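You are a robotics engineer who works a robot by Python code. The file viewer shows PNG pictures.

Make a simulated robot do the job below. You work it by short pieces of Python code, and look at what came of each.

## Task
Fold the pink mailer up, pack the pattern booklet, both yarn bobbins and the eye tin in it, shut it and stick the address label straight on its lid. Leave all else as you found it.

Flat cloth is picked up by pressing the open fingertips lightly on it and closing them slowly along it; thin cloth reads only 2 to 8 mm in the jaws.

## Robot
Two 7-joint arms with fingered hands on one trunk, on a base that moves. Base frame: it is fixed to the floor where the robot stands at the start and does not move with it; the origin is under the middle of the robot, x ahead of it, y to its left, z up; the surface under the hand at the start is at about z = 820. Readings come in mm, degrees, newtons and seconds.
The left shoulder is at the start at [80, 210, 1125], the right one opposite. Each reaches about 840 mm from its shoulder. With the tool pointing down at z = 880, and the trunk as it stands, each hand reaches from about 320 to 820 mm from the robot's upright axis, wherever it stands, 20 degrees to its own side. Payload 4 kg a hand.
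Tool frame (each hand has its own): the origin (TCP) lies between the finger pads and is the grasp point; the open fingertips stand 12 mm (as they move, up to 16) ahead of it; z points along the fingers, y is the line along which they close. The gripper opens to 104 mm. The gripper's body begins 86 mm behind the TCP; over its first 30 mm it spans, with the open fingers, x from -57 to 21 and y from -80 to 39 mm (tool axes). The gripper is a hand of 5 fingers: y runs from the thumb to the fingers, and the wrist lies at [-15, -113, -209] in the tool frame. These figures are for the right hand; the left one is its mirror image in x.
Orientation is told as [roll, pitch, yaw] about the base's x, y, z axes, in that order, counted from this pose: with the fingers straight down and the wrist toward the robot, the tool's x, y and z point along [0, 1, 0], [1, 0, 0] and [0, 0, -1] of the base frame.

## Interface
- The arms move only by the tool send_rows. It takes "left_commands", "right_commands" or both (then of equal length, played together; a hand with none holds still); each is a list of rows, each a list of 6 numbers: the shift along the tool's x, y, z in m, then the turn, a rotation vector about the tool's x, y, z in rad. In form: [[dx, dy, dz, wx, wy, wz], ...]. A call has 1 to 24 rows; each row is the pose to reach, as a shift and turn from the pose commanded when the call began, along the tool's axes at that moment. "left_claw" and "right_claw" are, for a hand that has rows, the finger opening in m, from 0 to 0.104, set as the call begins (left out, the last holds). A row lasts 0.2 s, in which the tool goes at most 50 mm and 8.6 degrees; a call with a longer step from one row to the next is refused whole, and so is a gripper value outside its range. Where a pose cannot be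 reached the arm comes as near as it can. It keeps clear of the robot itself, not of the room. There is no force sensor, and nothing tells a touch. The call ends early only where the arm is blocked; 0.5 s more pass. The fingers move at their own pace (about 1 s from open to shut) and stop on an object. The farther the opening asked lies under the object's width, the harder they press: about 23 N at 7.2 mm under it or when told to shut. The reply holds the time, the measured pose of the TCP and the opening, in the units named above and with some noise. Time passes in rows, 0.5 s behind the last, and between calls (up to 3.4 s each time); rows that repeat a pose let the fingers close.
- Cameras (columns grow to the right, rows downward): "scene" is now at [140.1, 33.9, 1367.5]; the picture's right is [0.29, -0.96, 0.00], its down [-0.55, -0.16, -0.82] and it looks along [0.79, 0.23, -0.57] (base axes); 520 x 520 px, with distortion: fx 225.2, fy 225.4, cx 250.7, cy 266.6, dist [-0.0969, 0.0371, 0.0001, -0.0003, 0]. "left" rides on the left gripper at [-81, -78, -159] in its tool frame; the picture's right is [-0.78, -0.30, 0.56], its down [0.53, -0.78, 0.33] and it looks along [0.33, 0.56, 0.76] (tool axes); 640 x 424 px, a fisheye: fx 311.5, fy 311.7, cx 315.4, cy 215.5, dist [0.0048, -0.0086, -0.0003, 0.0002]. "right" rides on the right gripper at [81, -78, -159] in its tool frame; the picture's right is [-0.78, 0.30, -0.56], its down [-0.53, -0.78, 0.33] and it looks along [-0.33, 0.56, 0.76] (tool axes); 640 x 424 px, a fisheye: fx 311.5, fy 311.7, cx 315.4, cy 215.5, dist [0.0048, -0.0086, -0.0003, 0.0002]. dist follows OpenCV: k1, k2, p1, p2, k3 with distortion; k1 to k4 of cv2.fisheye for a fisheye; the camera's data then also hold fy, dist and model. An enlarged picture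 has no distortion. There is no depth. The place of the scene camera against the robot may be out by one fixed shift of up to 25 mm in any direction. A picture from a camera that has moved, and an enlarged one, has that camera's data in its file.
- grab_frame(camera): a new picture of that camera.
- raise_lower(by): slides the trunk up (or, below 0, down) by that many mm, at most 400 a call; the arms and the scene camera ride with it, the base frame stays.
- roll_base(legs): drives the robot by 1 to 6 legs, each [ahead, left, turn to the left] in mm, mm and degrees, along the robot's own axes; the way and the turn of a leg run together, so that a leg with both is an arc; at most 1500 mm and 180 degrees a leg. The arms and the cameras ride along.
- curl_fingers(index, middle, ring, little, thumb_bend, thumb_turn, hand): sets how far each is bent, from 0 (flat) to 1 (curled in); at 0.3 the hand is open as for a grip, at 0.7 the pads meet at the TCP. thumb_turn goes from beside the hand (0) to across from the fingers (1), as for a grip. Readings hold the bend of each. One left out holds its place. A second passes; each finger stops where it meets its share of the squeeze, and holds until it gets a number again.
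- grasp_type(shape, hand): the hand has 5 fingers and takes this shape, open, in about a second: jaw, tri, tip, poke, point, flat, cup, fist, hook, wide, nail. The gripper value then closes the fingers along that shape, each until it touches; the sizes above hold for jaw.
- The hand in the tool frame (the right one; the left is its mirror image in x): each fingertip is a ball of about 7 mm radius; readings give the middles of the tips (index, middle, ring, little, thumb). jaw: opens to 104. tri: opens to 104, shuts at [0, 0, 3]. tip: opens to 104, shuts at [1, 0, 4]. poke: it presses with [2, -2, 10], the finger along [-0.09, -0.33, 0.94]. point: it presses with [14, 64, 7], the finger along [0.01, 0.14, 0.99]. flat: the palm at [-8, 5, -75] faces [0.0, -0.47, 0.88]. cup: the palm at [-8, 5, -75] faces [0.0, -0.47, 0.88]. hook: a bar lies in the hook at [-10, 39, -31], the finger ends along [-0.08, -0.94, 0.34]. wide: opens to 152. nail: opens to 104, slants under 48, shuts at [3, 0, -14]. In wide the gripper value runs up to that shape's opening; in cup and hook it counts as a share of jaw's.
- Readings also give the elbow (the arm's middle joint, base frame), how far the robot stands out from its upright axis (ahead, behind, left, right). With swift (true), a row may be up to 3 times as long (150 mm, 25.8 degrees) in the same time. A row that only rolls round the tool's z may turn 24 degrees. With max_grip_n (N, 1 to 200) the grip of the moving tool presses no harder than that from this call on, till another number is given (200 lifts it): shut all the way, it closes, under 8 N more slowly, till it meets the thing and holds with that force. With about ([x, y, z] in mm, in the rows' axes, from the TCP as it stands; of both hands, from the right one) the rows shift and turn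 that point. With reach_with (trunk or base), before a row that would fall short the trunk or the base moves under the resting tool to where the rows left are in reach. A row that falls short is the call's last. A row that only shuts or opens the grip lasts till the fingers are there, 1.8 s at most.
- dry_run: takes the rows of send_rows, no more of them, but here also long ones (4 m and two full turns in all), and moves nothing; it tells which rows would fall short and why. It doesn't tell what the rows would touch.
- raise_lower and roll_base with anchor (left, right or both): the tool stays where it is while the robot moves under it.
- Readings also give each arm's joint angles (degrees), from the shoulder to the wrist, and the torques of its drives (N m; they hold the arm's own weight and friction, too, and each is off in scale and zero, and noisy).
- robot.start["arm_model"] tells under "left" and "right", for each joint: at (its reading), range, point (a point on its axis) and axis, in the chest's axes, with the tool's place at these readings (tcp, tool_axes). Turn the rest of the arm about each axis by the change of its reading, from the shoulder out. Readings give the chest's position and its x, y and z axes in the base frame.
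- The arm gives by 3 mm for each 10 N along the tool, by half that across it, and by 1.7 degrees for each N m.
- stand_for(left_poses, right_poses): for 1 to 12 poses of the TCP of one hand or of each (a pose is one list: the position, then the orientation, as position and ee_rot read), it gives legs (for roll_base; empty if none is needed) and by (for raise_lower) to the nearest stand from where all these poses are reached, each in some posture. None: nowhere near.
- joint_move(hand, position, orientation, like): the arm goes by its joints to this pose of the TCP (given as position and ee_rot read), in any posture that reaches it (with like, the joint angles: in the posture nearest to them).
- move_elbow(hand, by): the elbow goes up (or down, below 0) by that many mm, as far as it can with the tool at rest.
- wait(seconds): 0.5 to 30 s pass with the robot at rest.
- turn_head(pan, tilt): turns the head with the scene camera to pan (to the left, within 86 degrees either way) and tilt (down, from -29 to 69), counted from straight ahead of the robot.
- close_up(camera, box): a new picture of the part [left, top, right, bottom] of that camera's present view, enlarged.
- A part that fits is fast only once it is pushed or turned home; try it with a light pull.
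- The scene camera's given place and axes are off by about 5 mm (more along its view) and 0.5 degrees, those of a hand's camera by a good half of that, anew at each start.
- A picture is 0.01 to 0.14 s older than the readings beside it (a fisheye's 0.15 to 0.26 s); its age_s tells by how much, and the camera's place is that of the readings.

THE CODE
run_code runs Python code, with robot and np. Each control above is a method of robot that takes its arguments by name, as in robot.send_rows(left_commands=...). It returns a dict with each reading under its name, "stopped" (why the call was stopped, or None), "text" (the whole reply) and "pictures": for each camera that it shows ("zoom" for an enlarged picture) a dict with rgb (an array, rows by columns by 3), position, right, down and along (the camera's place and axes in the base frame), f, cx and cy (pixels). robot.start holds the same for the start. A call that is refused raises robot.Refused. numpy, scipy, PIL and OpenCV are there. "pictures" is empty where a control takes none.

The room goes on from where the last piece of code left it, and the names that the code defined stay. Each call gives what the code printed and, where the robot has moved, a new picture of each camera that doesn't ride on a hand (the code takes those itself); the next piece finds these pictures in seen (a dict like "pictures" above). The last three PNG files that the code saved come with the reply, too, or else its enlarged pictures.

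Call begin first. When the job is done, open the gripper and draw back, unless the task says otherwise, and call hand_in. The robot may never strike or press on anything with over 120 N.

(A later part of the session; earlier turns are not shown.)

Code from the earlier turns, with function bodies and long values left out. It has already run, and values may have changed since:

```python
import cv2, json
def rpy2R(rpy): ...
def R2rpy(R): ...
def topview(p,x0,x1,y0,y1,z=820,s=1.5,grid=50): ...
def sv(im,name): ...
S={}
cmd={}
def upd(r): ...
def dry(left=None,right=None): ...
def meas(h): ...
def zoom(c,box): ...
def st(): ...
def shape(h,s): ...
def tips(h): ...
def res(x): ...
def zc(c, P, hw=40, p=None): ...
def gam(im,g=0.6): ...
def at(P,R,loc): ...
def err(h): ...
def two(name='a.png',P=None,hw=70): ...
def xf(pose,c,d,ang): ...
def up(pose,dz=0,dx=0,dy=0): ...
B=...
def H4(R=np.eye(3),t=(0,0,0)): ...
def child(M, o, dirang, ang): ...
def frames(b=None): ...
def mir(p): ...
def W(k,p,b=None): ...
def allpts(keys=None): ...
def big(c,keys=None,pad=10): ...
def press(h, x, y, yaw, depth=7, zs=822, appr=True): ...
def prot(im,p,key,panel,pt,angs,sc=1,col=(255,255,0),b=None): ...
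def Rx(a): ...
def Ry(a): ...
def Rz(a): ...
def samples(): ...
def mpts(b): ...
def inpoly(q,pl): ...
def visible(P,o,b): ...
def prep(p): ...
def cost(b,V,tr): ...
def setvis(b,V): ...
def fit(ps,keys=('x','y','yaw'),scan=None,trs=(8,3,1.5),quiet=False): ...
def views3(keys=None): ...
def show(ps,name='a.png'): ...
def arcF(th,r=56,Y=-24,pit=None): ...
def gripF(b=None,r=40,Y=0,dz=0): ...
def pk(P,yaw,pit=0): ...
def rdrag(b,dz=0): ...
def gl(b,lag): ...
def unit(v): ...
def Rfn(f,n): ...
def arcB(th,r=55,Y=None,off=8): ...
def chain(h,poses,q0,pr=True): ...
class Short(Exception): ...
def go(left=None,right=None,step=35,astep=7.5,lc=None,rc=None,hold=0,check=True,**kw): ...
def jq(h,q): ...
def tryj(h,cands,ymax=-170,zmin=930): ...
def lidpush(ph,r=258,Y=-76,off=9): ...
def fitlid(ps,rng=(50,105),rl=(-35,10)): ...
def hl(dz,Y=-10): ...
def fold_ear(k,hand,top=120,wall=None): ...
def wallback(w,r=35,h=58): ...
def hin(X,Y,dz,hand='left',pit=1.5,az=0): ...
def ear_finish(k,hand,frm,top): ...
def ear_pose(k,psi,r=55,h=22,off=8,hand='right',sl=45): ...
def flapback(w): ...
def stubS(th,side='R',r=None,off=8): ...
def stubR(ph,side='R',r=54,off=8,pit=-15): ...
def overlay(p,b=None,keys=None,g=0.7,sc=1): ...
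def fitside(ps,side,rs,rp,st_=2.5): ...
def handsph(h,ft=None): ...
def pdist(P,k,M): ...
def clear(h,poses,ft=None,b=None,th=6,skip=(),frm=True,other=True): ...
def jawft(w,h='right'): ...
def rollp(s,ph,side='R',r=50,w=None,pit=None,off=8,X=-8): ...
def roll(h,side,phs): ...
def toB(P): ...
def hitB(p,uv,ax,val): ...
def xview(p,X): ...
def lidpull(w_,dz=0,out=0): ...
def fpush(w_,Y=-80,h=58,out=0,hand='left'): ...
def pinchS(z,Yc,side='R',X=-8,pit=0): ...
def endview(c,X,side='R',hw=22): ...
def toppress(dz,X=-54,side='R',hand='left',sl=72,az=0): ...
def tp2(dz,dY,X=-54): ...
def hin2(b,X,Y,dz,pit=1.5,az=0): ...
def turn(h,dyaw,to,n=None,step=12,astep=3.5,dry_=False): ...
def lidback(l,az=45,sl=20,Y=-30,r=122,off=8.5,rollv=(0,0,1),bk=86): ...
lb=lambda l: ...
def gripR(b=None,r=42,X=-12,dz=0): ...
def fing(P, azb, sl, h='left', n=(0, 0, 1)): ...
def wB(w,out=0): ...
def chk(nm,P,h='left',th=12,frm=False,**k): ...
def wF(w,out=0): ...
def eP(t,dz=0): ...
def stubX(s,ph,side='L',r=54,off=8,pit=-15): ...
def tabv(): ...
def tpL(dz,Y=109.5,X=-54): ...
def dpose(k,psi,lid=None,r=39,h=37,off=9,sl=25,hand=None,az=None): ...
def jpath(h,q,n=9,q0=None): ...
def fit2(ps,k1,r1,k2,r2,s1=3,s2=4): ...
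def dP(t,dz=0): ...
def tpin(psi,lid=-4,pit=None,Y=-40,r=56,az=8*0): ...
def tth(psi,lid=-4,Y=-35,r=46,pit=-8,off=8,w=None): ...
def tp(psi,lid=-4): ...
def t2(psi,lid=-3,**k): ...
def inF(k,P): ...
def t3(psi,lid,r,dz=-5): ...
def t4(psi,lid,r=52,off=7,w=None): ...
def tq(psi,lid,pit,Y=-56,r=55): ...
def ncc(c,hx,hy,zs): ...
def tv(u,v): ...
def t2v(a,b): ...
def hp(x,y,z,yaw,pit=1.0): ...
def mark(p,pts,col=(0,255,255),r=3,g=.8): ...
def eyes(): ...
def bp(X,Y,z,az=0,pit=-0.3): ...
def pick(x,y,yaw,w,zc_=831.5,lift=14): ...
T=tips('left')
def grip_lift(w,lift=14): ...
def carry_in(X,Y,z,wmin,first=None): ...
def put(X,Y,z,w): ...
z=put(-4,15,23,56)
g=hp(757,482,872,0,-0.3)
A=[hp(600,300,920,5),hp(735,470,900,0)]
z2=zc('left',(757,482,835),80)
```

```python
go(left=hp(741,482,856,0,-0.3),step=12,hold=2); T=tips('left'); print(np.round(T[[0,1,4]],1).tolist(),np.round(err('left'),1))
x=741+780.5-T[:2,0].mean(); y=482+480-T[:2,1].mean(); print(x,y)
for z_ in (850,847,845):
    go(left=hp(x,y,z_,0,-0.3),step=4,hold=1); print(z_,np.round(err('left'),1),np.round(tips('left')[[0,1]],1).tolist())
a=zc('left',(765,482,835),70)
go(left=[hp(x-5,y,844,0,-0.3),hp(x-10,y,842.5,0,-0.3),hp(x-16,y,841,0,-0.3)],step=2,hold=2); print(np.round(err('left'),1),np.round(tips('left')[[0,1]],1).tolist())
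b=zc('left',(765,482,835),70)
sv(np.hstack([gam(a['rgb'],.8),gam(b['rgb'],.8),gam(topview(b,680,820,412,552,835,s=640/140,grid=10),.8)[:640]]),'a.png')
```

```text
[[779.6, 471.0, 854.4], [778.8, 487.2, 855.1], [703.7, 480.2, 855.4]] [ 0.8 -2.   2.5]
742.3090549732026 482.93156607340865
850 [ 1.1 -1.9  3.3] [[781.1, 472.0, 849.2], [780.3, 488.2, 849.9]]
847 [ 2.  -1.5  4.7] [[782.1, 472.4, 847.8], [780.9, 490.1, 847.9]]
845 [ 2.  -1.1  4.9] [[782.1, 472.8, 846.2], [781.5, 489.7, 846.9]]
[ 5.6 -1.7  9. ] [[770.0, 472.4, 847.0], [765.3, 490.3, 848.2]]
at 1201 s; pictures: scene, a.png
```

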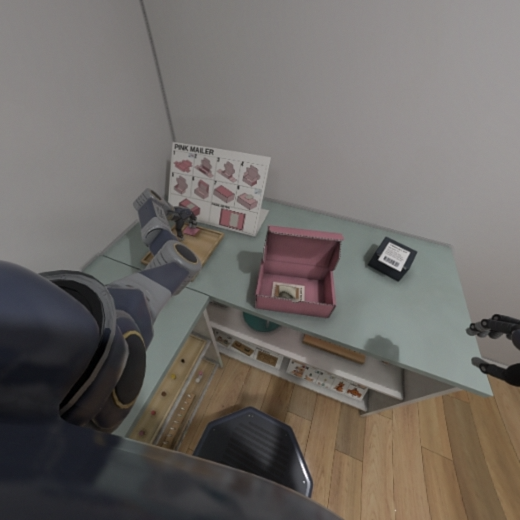

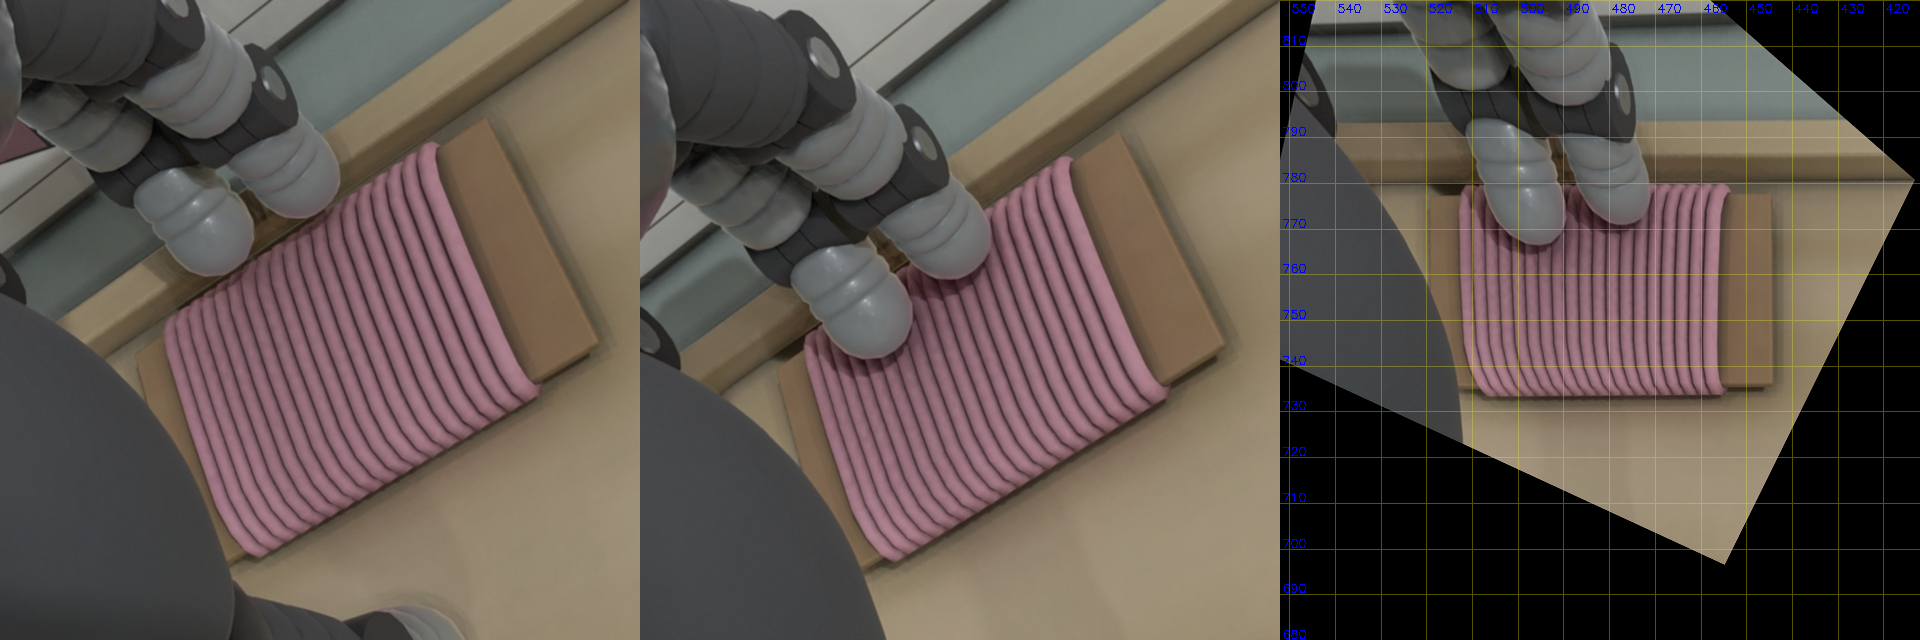

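```python
go(left=up(cmd['left'],45,-10,0),step=12)
shape('left','point'); go(lc=0,hold=2); PL=np.array(S['left_fingertips'][0])
def fp(x,y,z,sl=36,az=0): return at((x,y,z),Rfn(Rz(az)@[np.cos(np.radians(sl)),0,-np.sin(np.radians(sl))],(0,0,1)),PL)
go(left=[fp(770,484,885),fp(775,484,858)],step=20,hold=2); T=tips('left'); print(np.round(T,1).tolist(),np.round(err('left'),1))
e=T[0]-np.array([775,484,858]); 
def fq(x,y,z): return fp(x-e[0],y-e[1],z-e[2])
for z_ in (848,845,842):
    go(left=fq(779,481,z_),step=4,hold=1); print(z_,np.round(tips('left')[0],1))
go(left=fq(757,481,841.5),step=2.5,hold=2); print(np.round(tips('left')[0],1))
go(left=fq(752,481,880),step=10,hold=2)
b=zc('left',(750,482,835),70)
sv(np.hstack([gam(b['rgb'],.8),gam(topview(b,680,820,412,552,835,s=640/140,grid=10),.8)[:640]]),'a.png')
```

```text
[[776.7, 481.6, 860.0], [688.1, 505.7, 878.5], [685.0, 520.4, 881.9], [681.5, 532.8, 885.1], [735.7, 477.6, 868.3]] [ 1.8 -2.4  1.7]
848 [779.6 480.8 847.9]
845 [780.3 481.6 846.2]
842 [781.  480.8 843.8]
[758.4 479.1 843.6]
at 1213 s; pictures: scene, a.png
```

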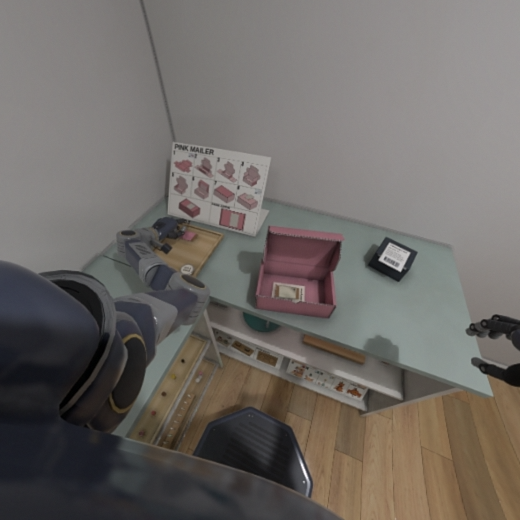

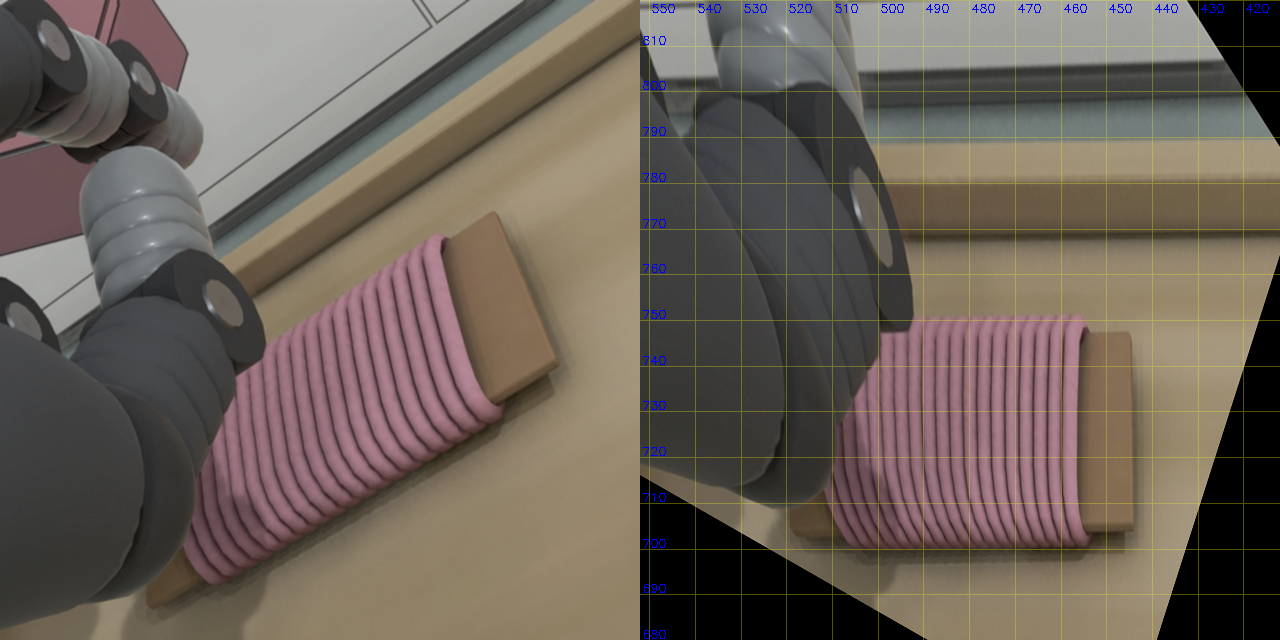

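```python
go(left=hp(725,482,895,0,-0.3),step=20); shape('left','tri'); go(left=hp(730,482,868,0,-0.3),lc=58,step=15,hold=3)
z2=zc('left',(740,482,835),90); T=tips('left'); print(np.round(T[[0,1,4]],1).tolist(),np.round(err('left'),1))
sv(np.hstack([mark(z2,[np.r_[T[i][:2],835] for i in (0,1,4)]),gam(topview(z2,670,810,412,552,834,s=640/140,grid=10),.8)[:640]]),'a.png')
```

```text
[[766.2, 469.8, 866.2], [767.4, 488.1, 865.2], [693.3, 478.9, 866.2]] [ 1.  -2.8  1.5]
at 1217 s; pictures: scene, a.png
```

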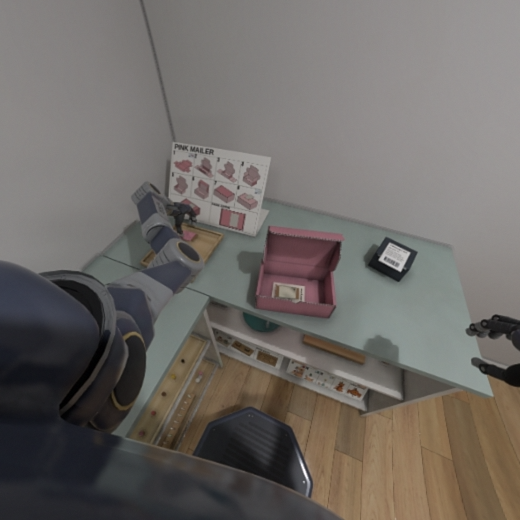

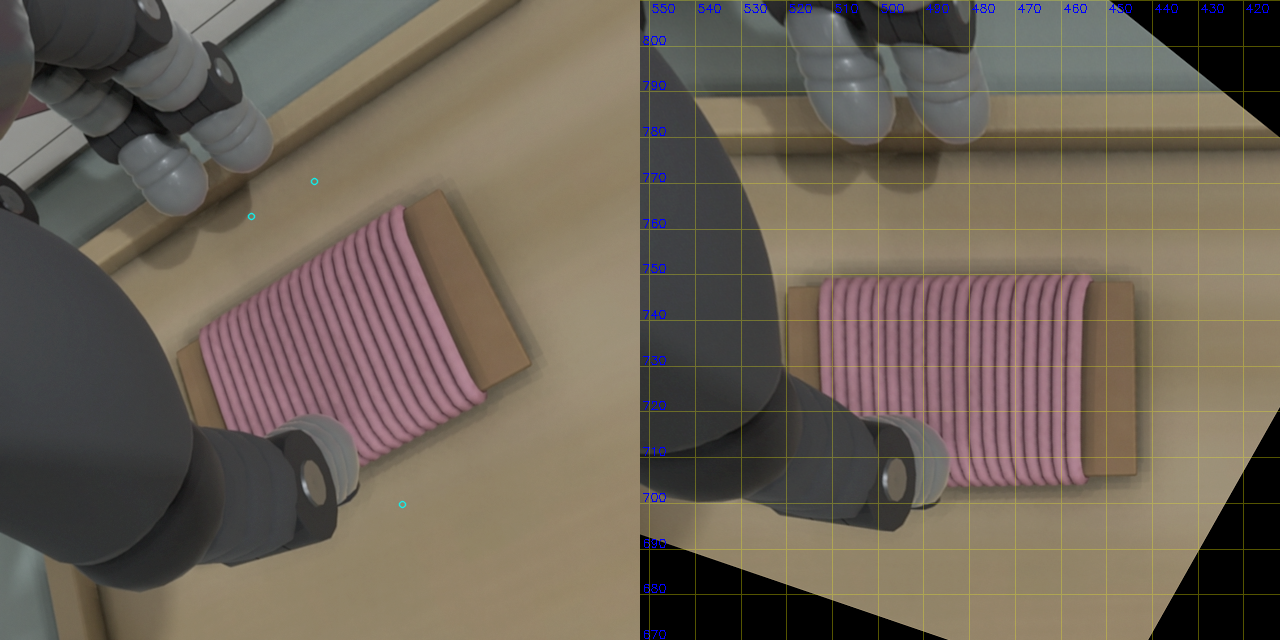

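```python
go(left=[hp(725.5,484,850,0.5,-0.3),hp(725.5,484,839,0.5,-0.3)],lc=55,step=10,hold=1)
go(left=hp(724.5,484,833,0.5,-0.3),step=3,hold=2); print(np.round(err('left'),1),np.round(tips('left')[[0,1,4]],1).tolist())
grip_lift(37.5)
```

```text
[ 3.1 -2.2  7.5] [[762.3, 472.8, 836.7], [761.2, 490.0, 836.0], [692.1, 481.3, 837.1]]
41.1 [[753.9, 473.1, 836.7], [753.2, 490.5, 835.8], [697.2, 481.8, 837.4]]
39.9 [[753.7, 473.2, 844.0], [753.7, 490.8, 843.2], [697.7, 482.2, 844.9]]
40.0
at 1225 s; pictures: scene, a.png
```

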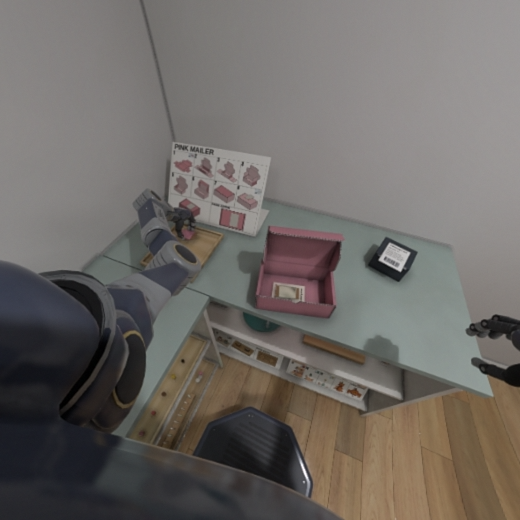

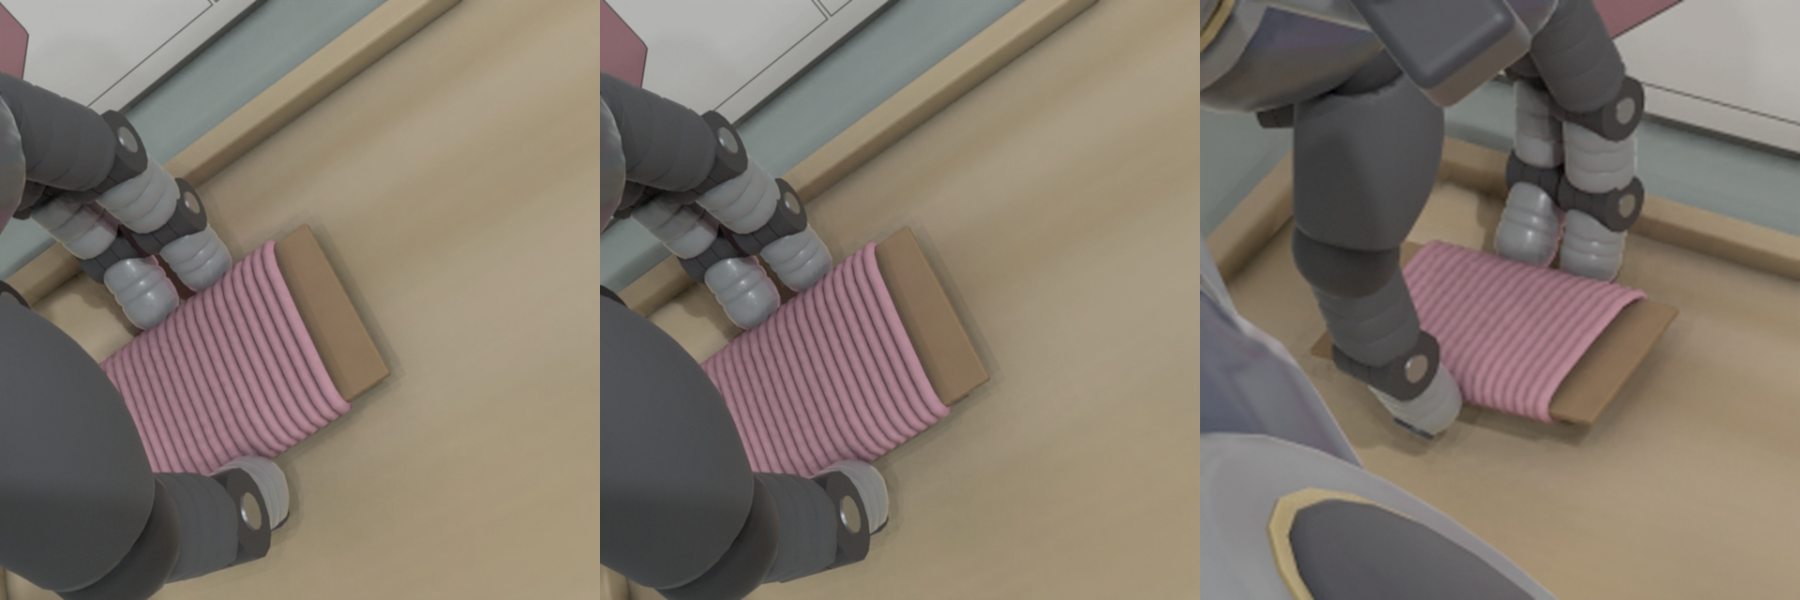

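```python
carry_in(-2,15,35,38.2)
z=put(-2,15,34.5,54)
g=hp(580,386,880,0,-0.3)
go(left=[hp(580,260,920,5),up(g,15),g],lc=70,step=35,hold=3)
z2=zc('left',(575,385,840),80); T=tips('left'); print(np.round(T[[0,1,4]],1).tolist(),np.round(err('left'),1))
sv(np.hstack([gam(z['rgb'],.7),mark(z2,[np.r_[T[i][:2],844] for i in (0,1,4)]),gam(topview(z2,510,650,320,460,844,s=640/140,grid=10),.8)[:640]]),'a.png')
```

```text
{} every row is in reach
left fin
40.6
40.2
[-0.6 -0.5  2.2] 40.2
{}
[[623.3, 374.2, 875.7], [623.1, 392.3, 876.8], [538.4, 383.8, 876.9]] [ 1.2 -2.  -0.2]
at 1246 s; pictures: scene, a.png
```

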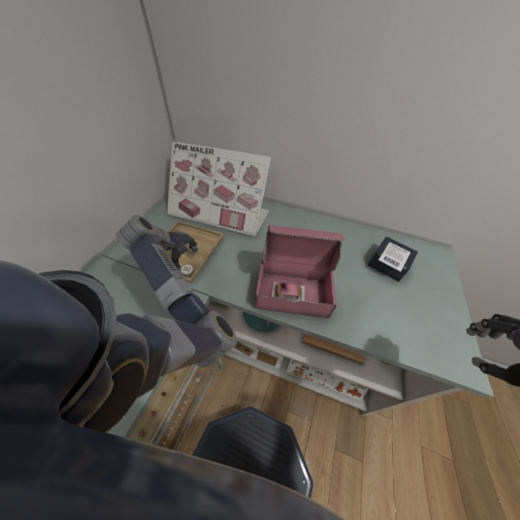

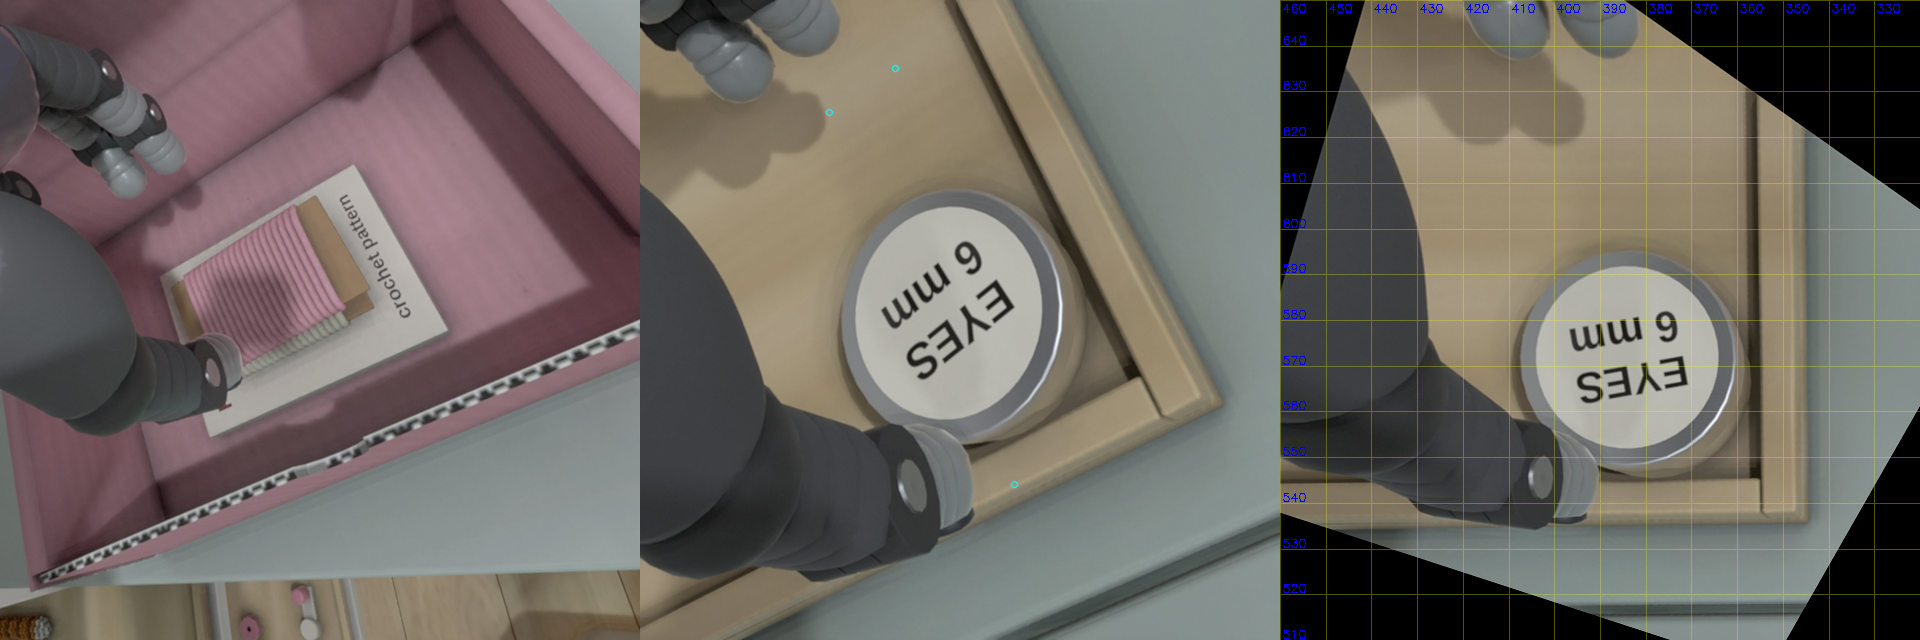

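```python
for z_ in (856,849,847):
    go(left=hp(579,386,z_,0,-0.3),step=8,hold=1); print(z_,np.round(err('left'),1),np.round(tips('left')[4],1))
go(left=hp(579,386,848,0,-0.3),step=8)
go(left=hp(606,386,848,0,-0.3),step=3,hold=2); print(np.round(err('left'),1),np.round(tips('left')[[0,1,4]],1).tolist())
z2=zc('left',(595,385,840),80)
sv(np.hstack([gam(z2['rgb'],.8),gam(topview(z2,520,660,320,460,844,s=640/140,grid=10),.8)[:640]]),'a.png')
```

```text
856 [-0.4 -1.1 -0.2] [535.8 384.7 852.9]
849 [ 1.3  0.3 -0.3] [537.5 386.1 845.8]
847 [ 0.2 -1.6 -0.4] [536.5 384.2 843.7]
[ 0.8 -0.7 -1.1] [[649.0, 375.5, 842.8], [648.7, 393.6, 843.9], [564.0, 385.1, 844.0]]
at 1251 s; pictures: scene, a.png
```

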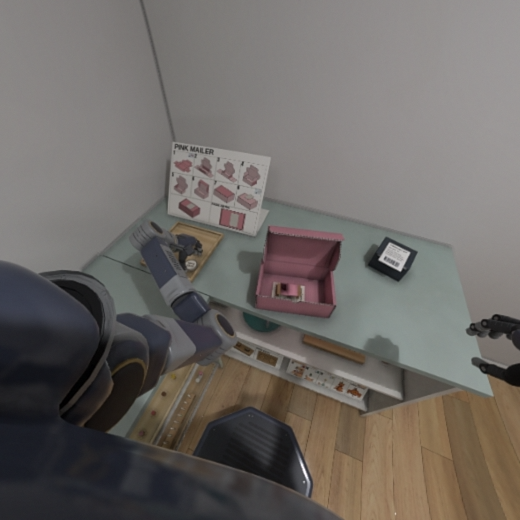

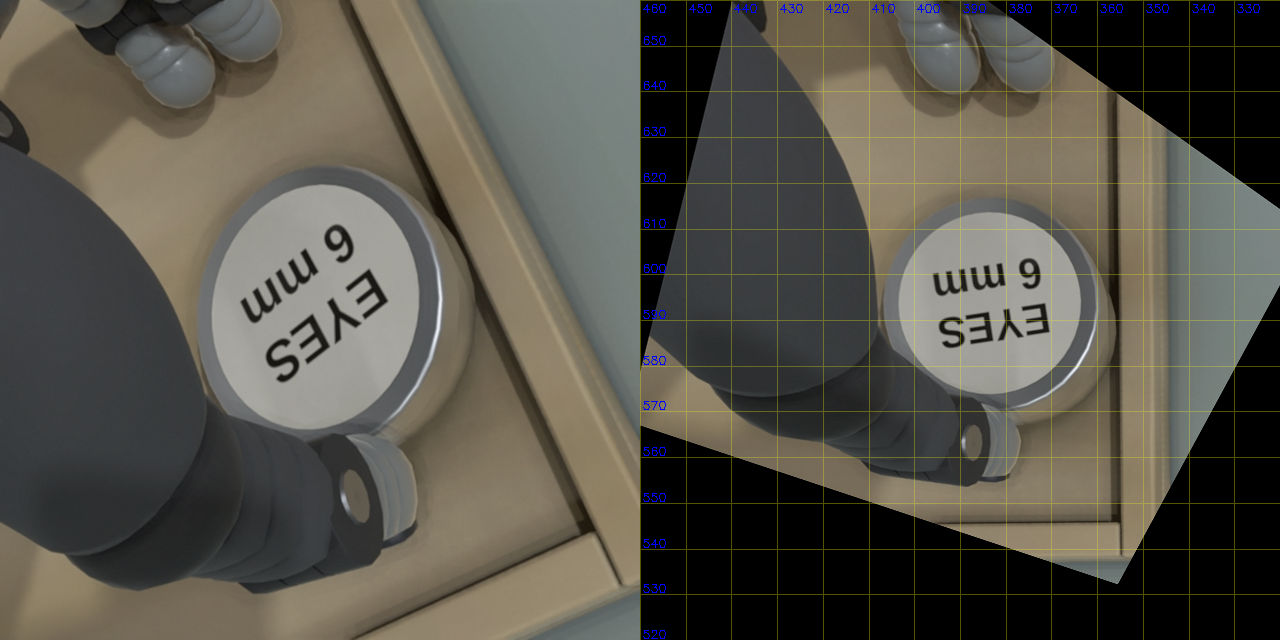

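```python
go(left=hp(601,385,850,0,-0.3),step=4)
go(left=hp(594,385,850,0,-0.3),lc=56,step=2,hold=2)
go(left=hp(594,385,840.5,0,-0.3),step=3,hold=2); print(np.round(err('left'),1),np.round(tips('left')[[0,1,4]],1).tolist())
grip_lift(40,lift=16)
```

```text
[ 2.2 -0.7  1. ] [[632.0, 374.9, 838.5], [631.2, 393.3, 837.7], [560.1, 384.1, 837.8]]
41.0 [[624.2, 375.6, 837.8], [624.2, 392.9, 838.5], [567.7, 383.8, 839.0]]
41.2 [[624.1, 374.0, 852.0], [624.1, 391.3, 852.7], [567.6, 382.2, 853.2]]
42.7
at 1260 s; pictures: scene, a.png
```

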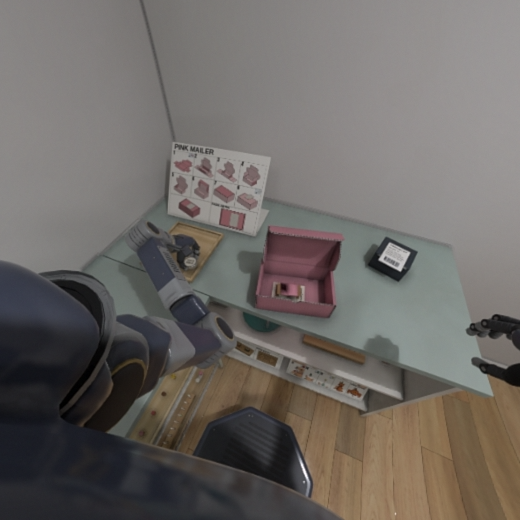

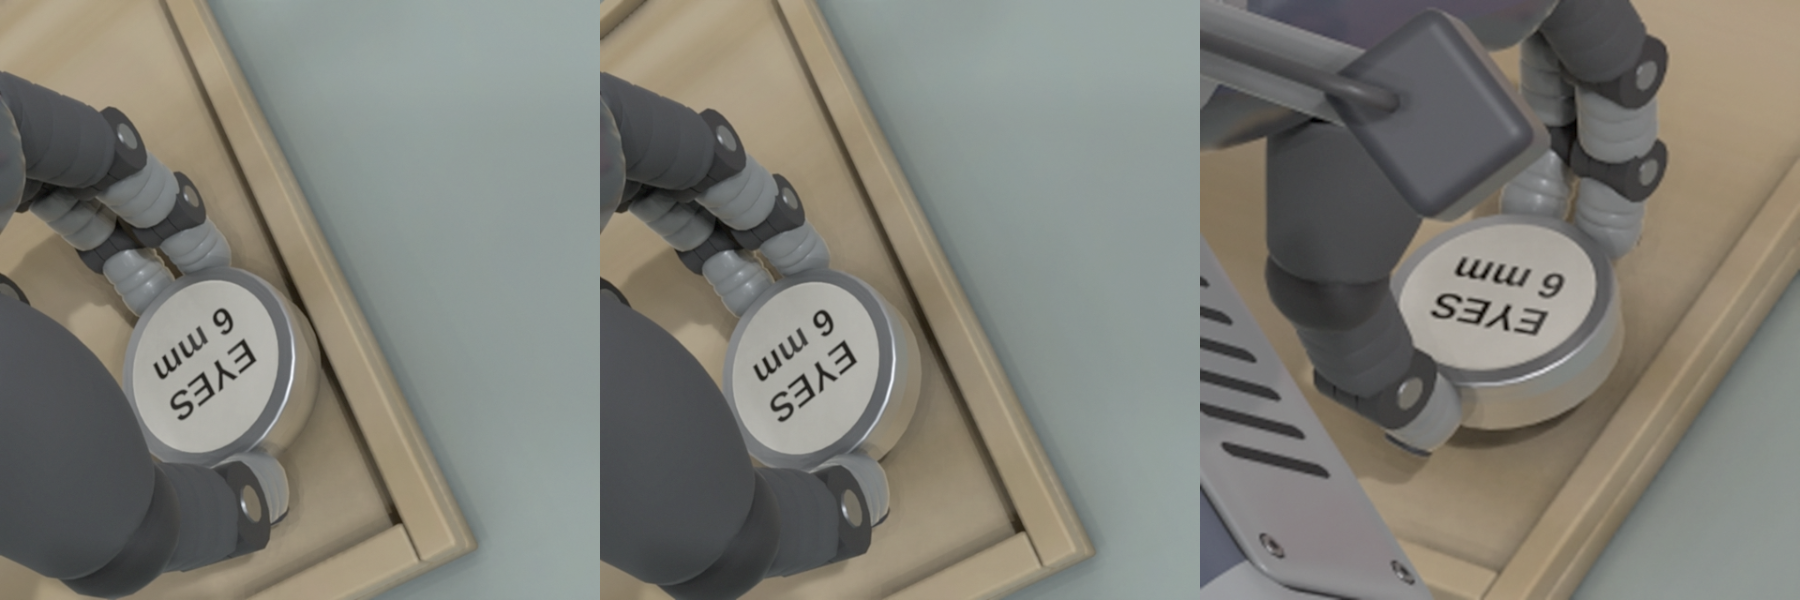

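```python
print(np.round(hitB(z,(354,165),2,9.2),1),np.round(hitB(z,(447,330),2,9.2),1))
go(lc=36,hold=2); print(S['left_grip_width'])
X,Y=0,-64
P=[up(cmd['left'],36),hp(570,260,910,8,-0.3),bp(-80,150,118,5),bp(-78,60,118),bp(-55,-30,116),bp(X-8,Y+6,104),bp(X,Y+3,70),bp(X,Y+1,40)]
print(clear('left',P,th=10),dry(left=P)[:30])
go(left=P[0],step=8); go(left=P[1:],step=18,astep=4,hold=2); print(S['left_grip_width'],np.round(toB(meas('left')[0]),1))
zz=zc('left',W('base',(X,Y,10)),130); sv(gam(zz['rgb'],.7),'a.png')
```

```text
[ 28.4 -36.6   9.2] [-45.9 -35.4   9.2]
39.1
{} every row is in reach
left fin
40.1 [ -2.1 -63.   39.8]
at 1272 s; pictures: scene, a.png
```

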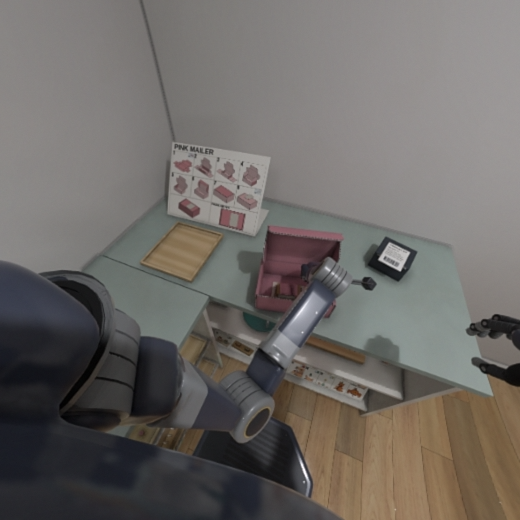

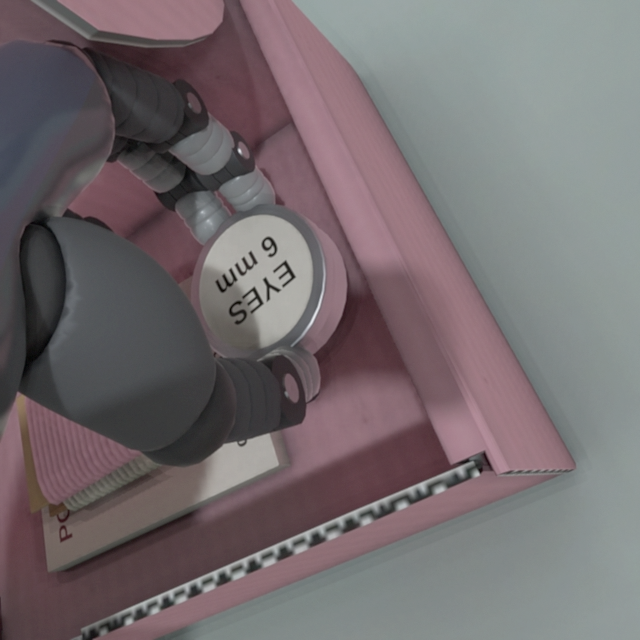

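```python
go(left=[bp(X,Y,26),bp(X,Y,17.5)],step=5,hold=2); print(np.round(err('left'),1))
go(lc=60,hold=3)
OUT=[bp(X,Y+1,45),bp(X,Y+3,70),bp(X-8,Y+6,104),bp(-55,-30,116),bp(-85,60,118),bp(-90,170,118,5)]
print(clear('left',OUT,th=6)); go(left=OUT[:3],step=15); go(left=OUT[3:],step=35,hold=1)
upd(robot.turn_head(pan=5,tilt=52))
ps=views3(); fit(ps,scan={'lid':(-10,8),'tuck':(56,80),'F':(84,96),'dL':(82,100),'dR':(82,100)}); show(ps); st()
```

```text
[-0.5 -1.5  0.1]
{'Bk': (5, 'f1', 0), 'lid': (5, 'f1', 0)}
{'x': 630.7, 'y': 20.8, 'yaw': 13.4, 'lid': -1.6, 'tuck': 68.1, 'F': 88.3, 'dL': 88.0, 'dR': 96.2}
left [503.1 165.2 939.1] [-0.1 -0.5 18.4] w 60.7 tri err [0.3 0.4 1.1] 0.3 q [-53, 3, 50, 130, -16, -96, 16] elb [177. 154. 934.]
right [ 480.3 -331.7 1061.7] [  0.3 -24.8  10. ] w 34.6 jaw err [ 0.3 -1.7  1.7] 0.4 q [89, 18, -51, 137, 53, -88, -16] elb [ 149. -337.  949.]
at 1281 s; pictures: scene, a.png
```

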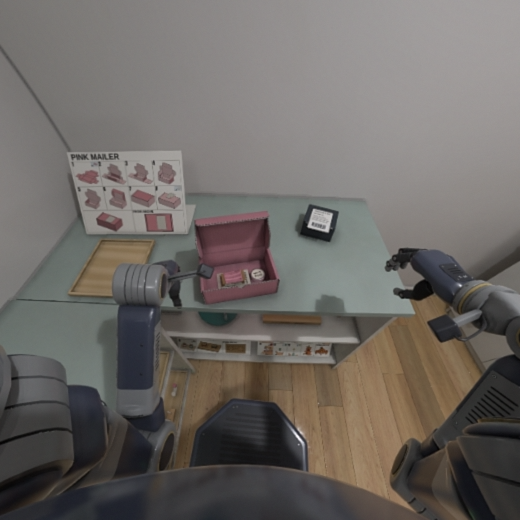

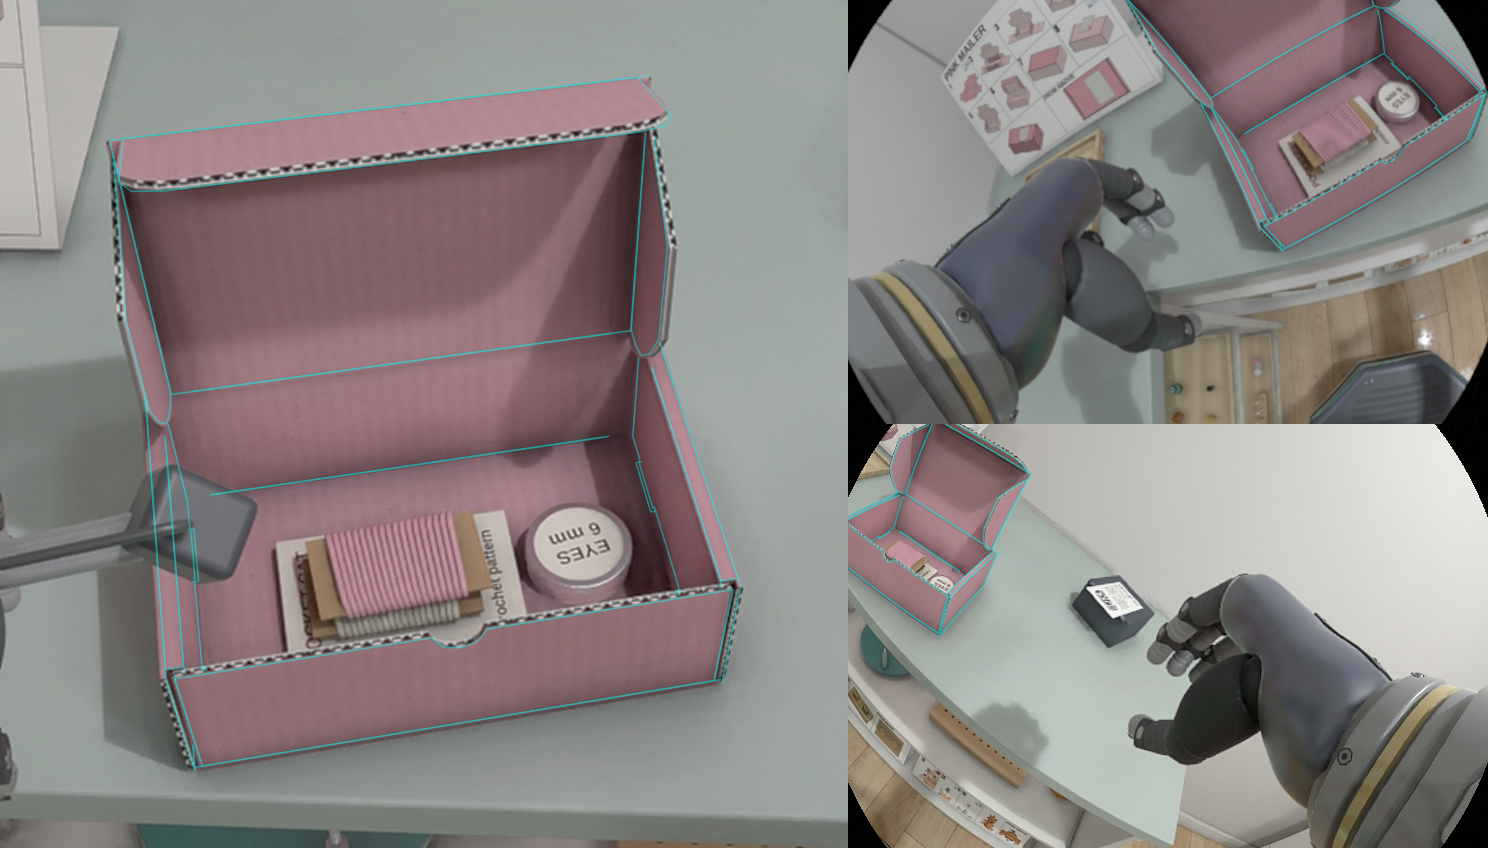

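```python
def lstrip(dz,X=5,Y=112.3,sl=66): return fing(W('base',(X,Y,74.7+9+dz)),-90,sl,'left')
def lidA(phi,w=92,s=22,Y=3,pit=0,off=8.5,psi=70):
    b={**B,'lid':phi,'tuck':psi}
    return at(W('lid',(139-s,Y,-off),b),Rz(B['yaw'])@rpy2R([0,pit,0]),(0,w/2+7.7,3.7)),b,w
def lidB(phi,psi,s,r,Y=3,offf=9.5,offt=8):
    b={**B,'lid':phi,'tuck':psi}
    F=W('lid',(139-s,Y,-offf),b); T=W('tuck',(r,Y,-offt),b); d=F-T; D=np.linalg.norm(d)
    pit=-np.degrees(np.arcsin(d[2]/D)); w=D-15.4
    return at((F+T)/2,Rz(B['yaw'])@rpy2R([0,pit,0]),(0,0,3.4)),b,w
shape('left','point'); go(lc=0,hold=2); PL=np.array(S['left_fingertips'][0])
L=[up(lstrip(40),0,-20,60),lstrip(20),lstrip(3)]
print(clear('left',L,th=10),dry(left=L+[lstrip(-15)])[:60])
PA=[lidA(p) for p in (-1.6,10,20,30,40,48)]
for p,b,w in PA: print(b['lid'],clear('right',[p],ft=jawft(w),b=b,frm=False,th=8,other=False))
SB=[(48,72,25,47),(49,80,30,46),(50,90,38,45),(52,100,44,44),(55,110,48,42),(58,113,50,41),(62,113,50,40),(66,111,50,40),(69,108,50,39)]
PB=[lidB(*s_) for s_ in SB]
for p,b,w in PB: print(b['lid'],b['tuck'],round(w),round(R2rpy(p[1])[1]),np.round(toB(W('tuck',(67,0),b))),clear('right',[p],ft=jawft(w),b=b,frm=False,th=6,other=False))
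print(dry(right=[up(PA[0][0],70)]+[p[0] for p in PA+PB])[:200])
```

```text
{'dL': (-5, 'f0', 1), 'sL': (5, 'tip0', 2), 'aL': (5, 'tip0', 2), 'bL': (6, 'tip0', 2)} every row is in reach
left fingertips at the last pose, as n
-1.6 {'lid': (0, 'tip3', 0), 'tuck': (2, 'tip3', 0)}
10 {'lid': (0, 'tip1', 0), 'tuck': (5, 'tip3', 0)}
20 {'lid': (0, 'tip1', 0), 'tuck': (8, 'tip3', 0)}
30 {'lid': (0, 'tip1', 0)}
40 {'lid': (0, 'tip1', 0)}
48 {'lid': (0, 'tip1', 0)}
48 72 55 -6 [-91.   0. 132.] {'lid': (1, 'tip1', 0), 'tuck': (0, 'tip4', 0)}
49 80 55 -9 [-86.   0. 122.] {'lid': (1, 'tip1', 0), 'tuck': (0, 'tip4', 0)}
50 90 56 -10 [-79.   0. 111.] {'lid': (1, 'tip1', 0), 'tuck': (0, 'tip4', 0)}
52 100 55 -13 [-70.   0.  99.] {'lid': (1, 'tip1', 0), 'tuck': (0, 'tip4', 0)}
55 110 51 -17 [-60.   0.  88.] {'lid': (1, 'tip1', 0), 'tuck': (0, 'tip4', 0)}
58 113 50 -19 [-57.   0.  80.] {'lid': (1, 'tip1', 0), 'tuck': (0, 'tip4', 0)}
62 113 49 -22 [-58.   0.  71.] {'lid': (1, 'tip1', 0), 'tuck': (0, 'tip4', 0)}
66 111 50 -25 [-60.   0.  62.] {'lid': (1, 'tip1', 0), 'tuck': (0, 'tip4', 0)}
69 108 52 -26 [-62.   0.  56.] {'lid': (1, 'tip1', 0), 'tuck': (0, 'tip4', 0)}
every row is in reach
right fingertips at the last pose, as now bent (base frame): [[603.0, 111.0, 932.0], [610.0, 95.0, 933.0], [615.0, 80.0, 937.0], [617.0, 63.0, 948.0], [563.0, 89.0, 911.0]]
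at 1283 s; pictures: scene
```

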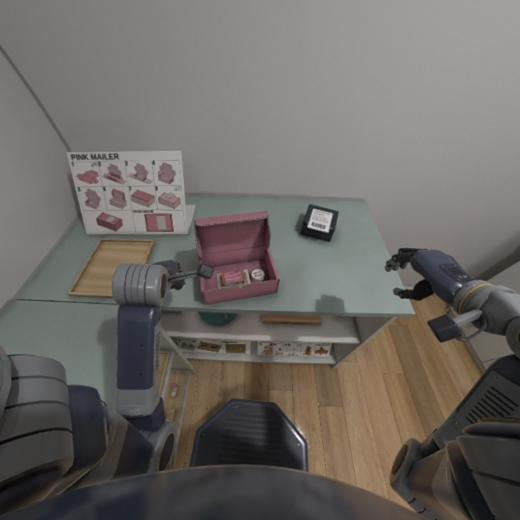

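```python
import inspect
print(SB)
ps=views3()
show(ps)
```

```text
[(48, 72, 25, 47), (49, 80, 30, 46), (50, 90, 38, 45), (52, 100, 44, 44), (55, 110, 48, 42), (58, 113, 50, 41), (62, 113, 50, 40), (66, 111, 50, 40), (69, 108, 50, 39)]
at 1283 s; pictures: a.png
```

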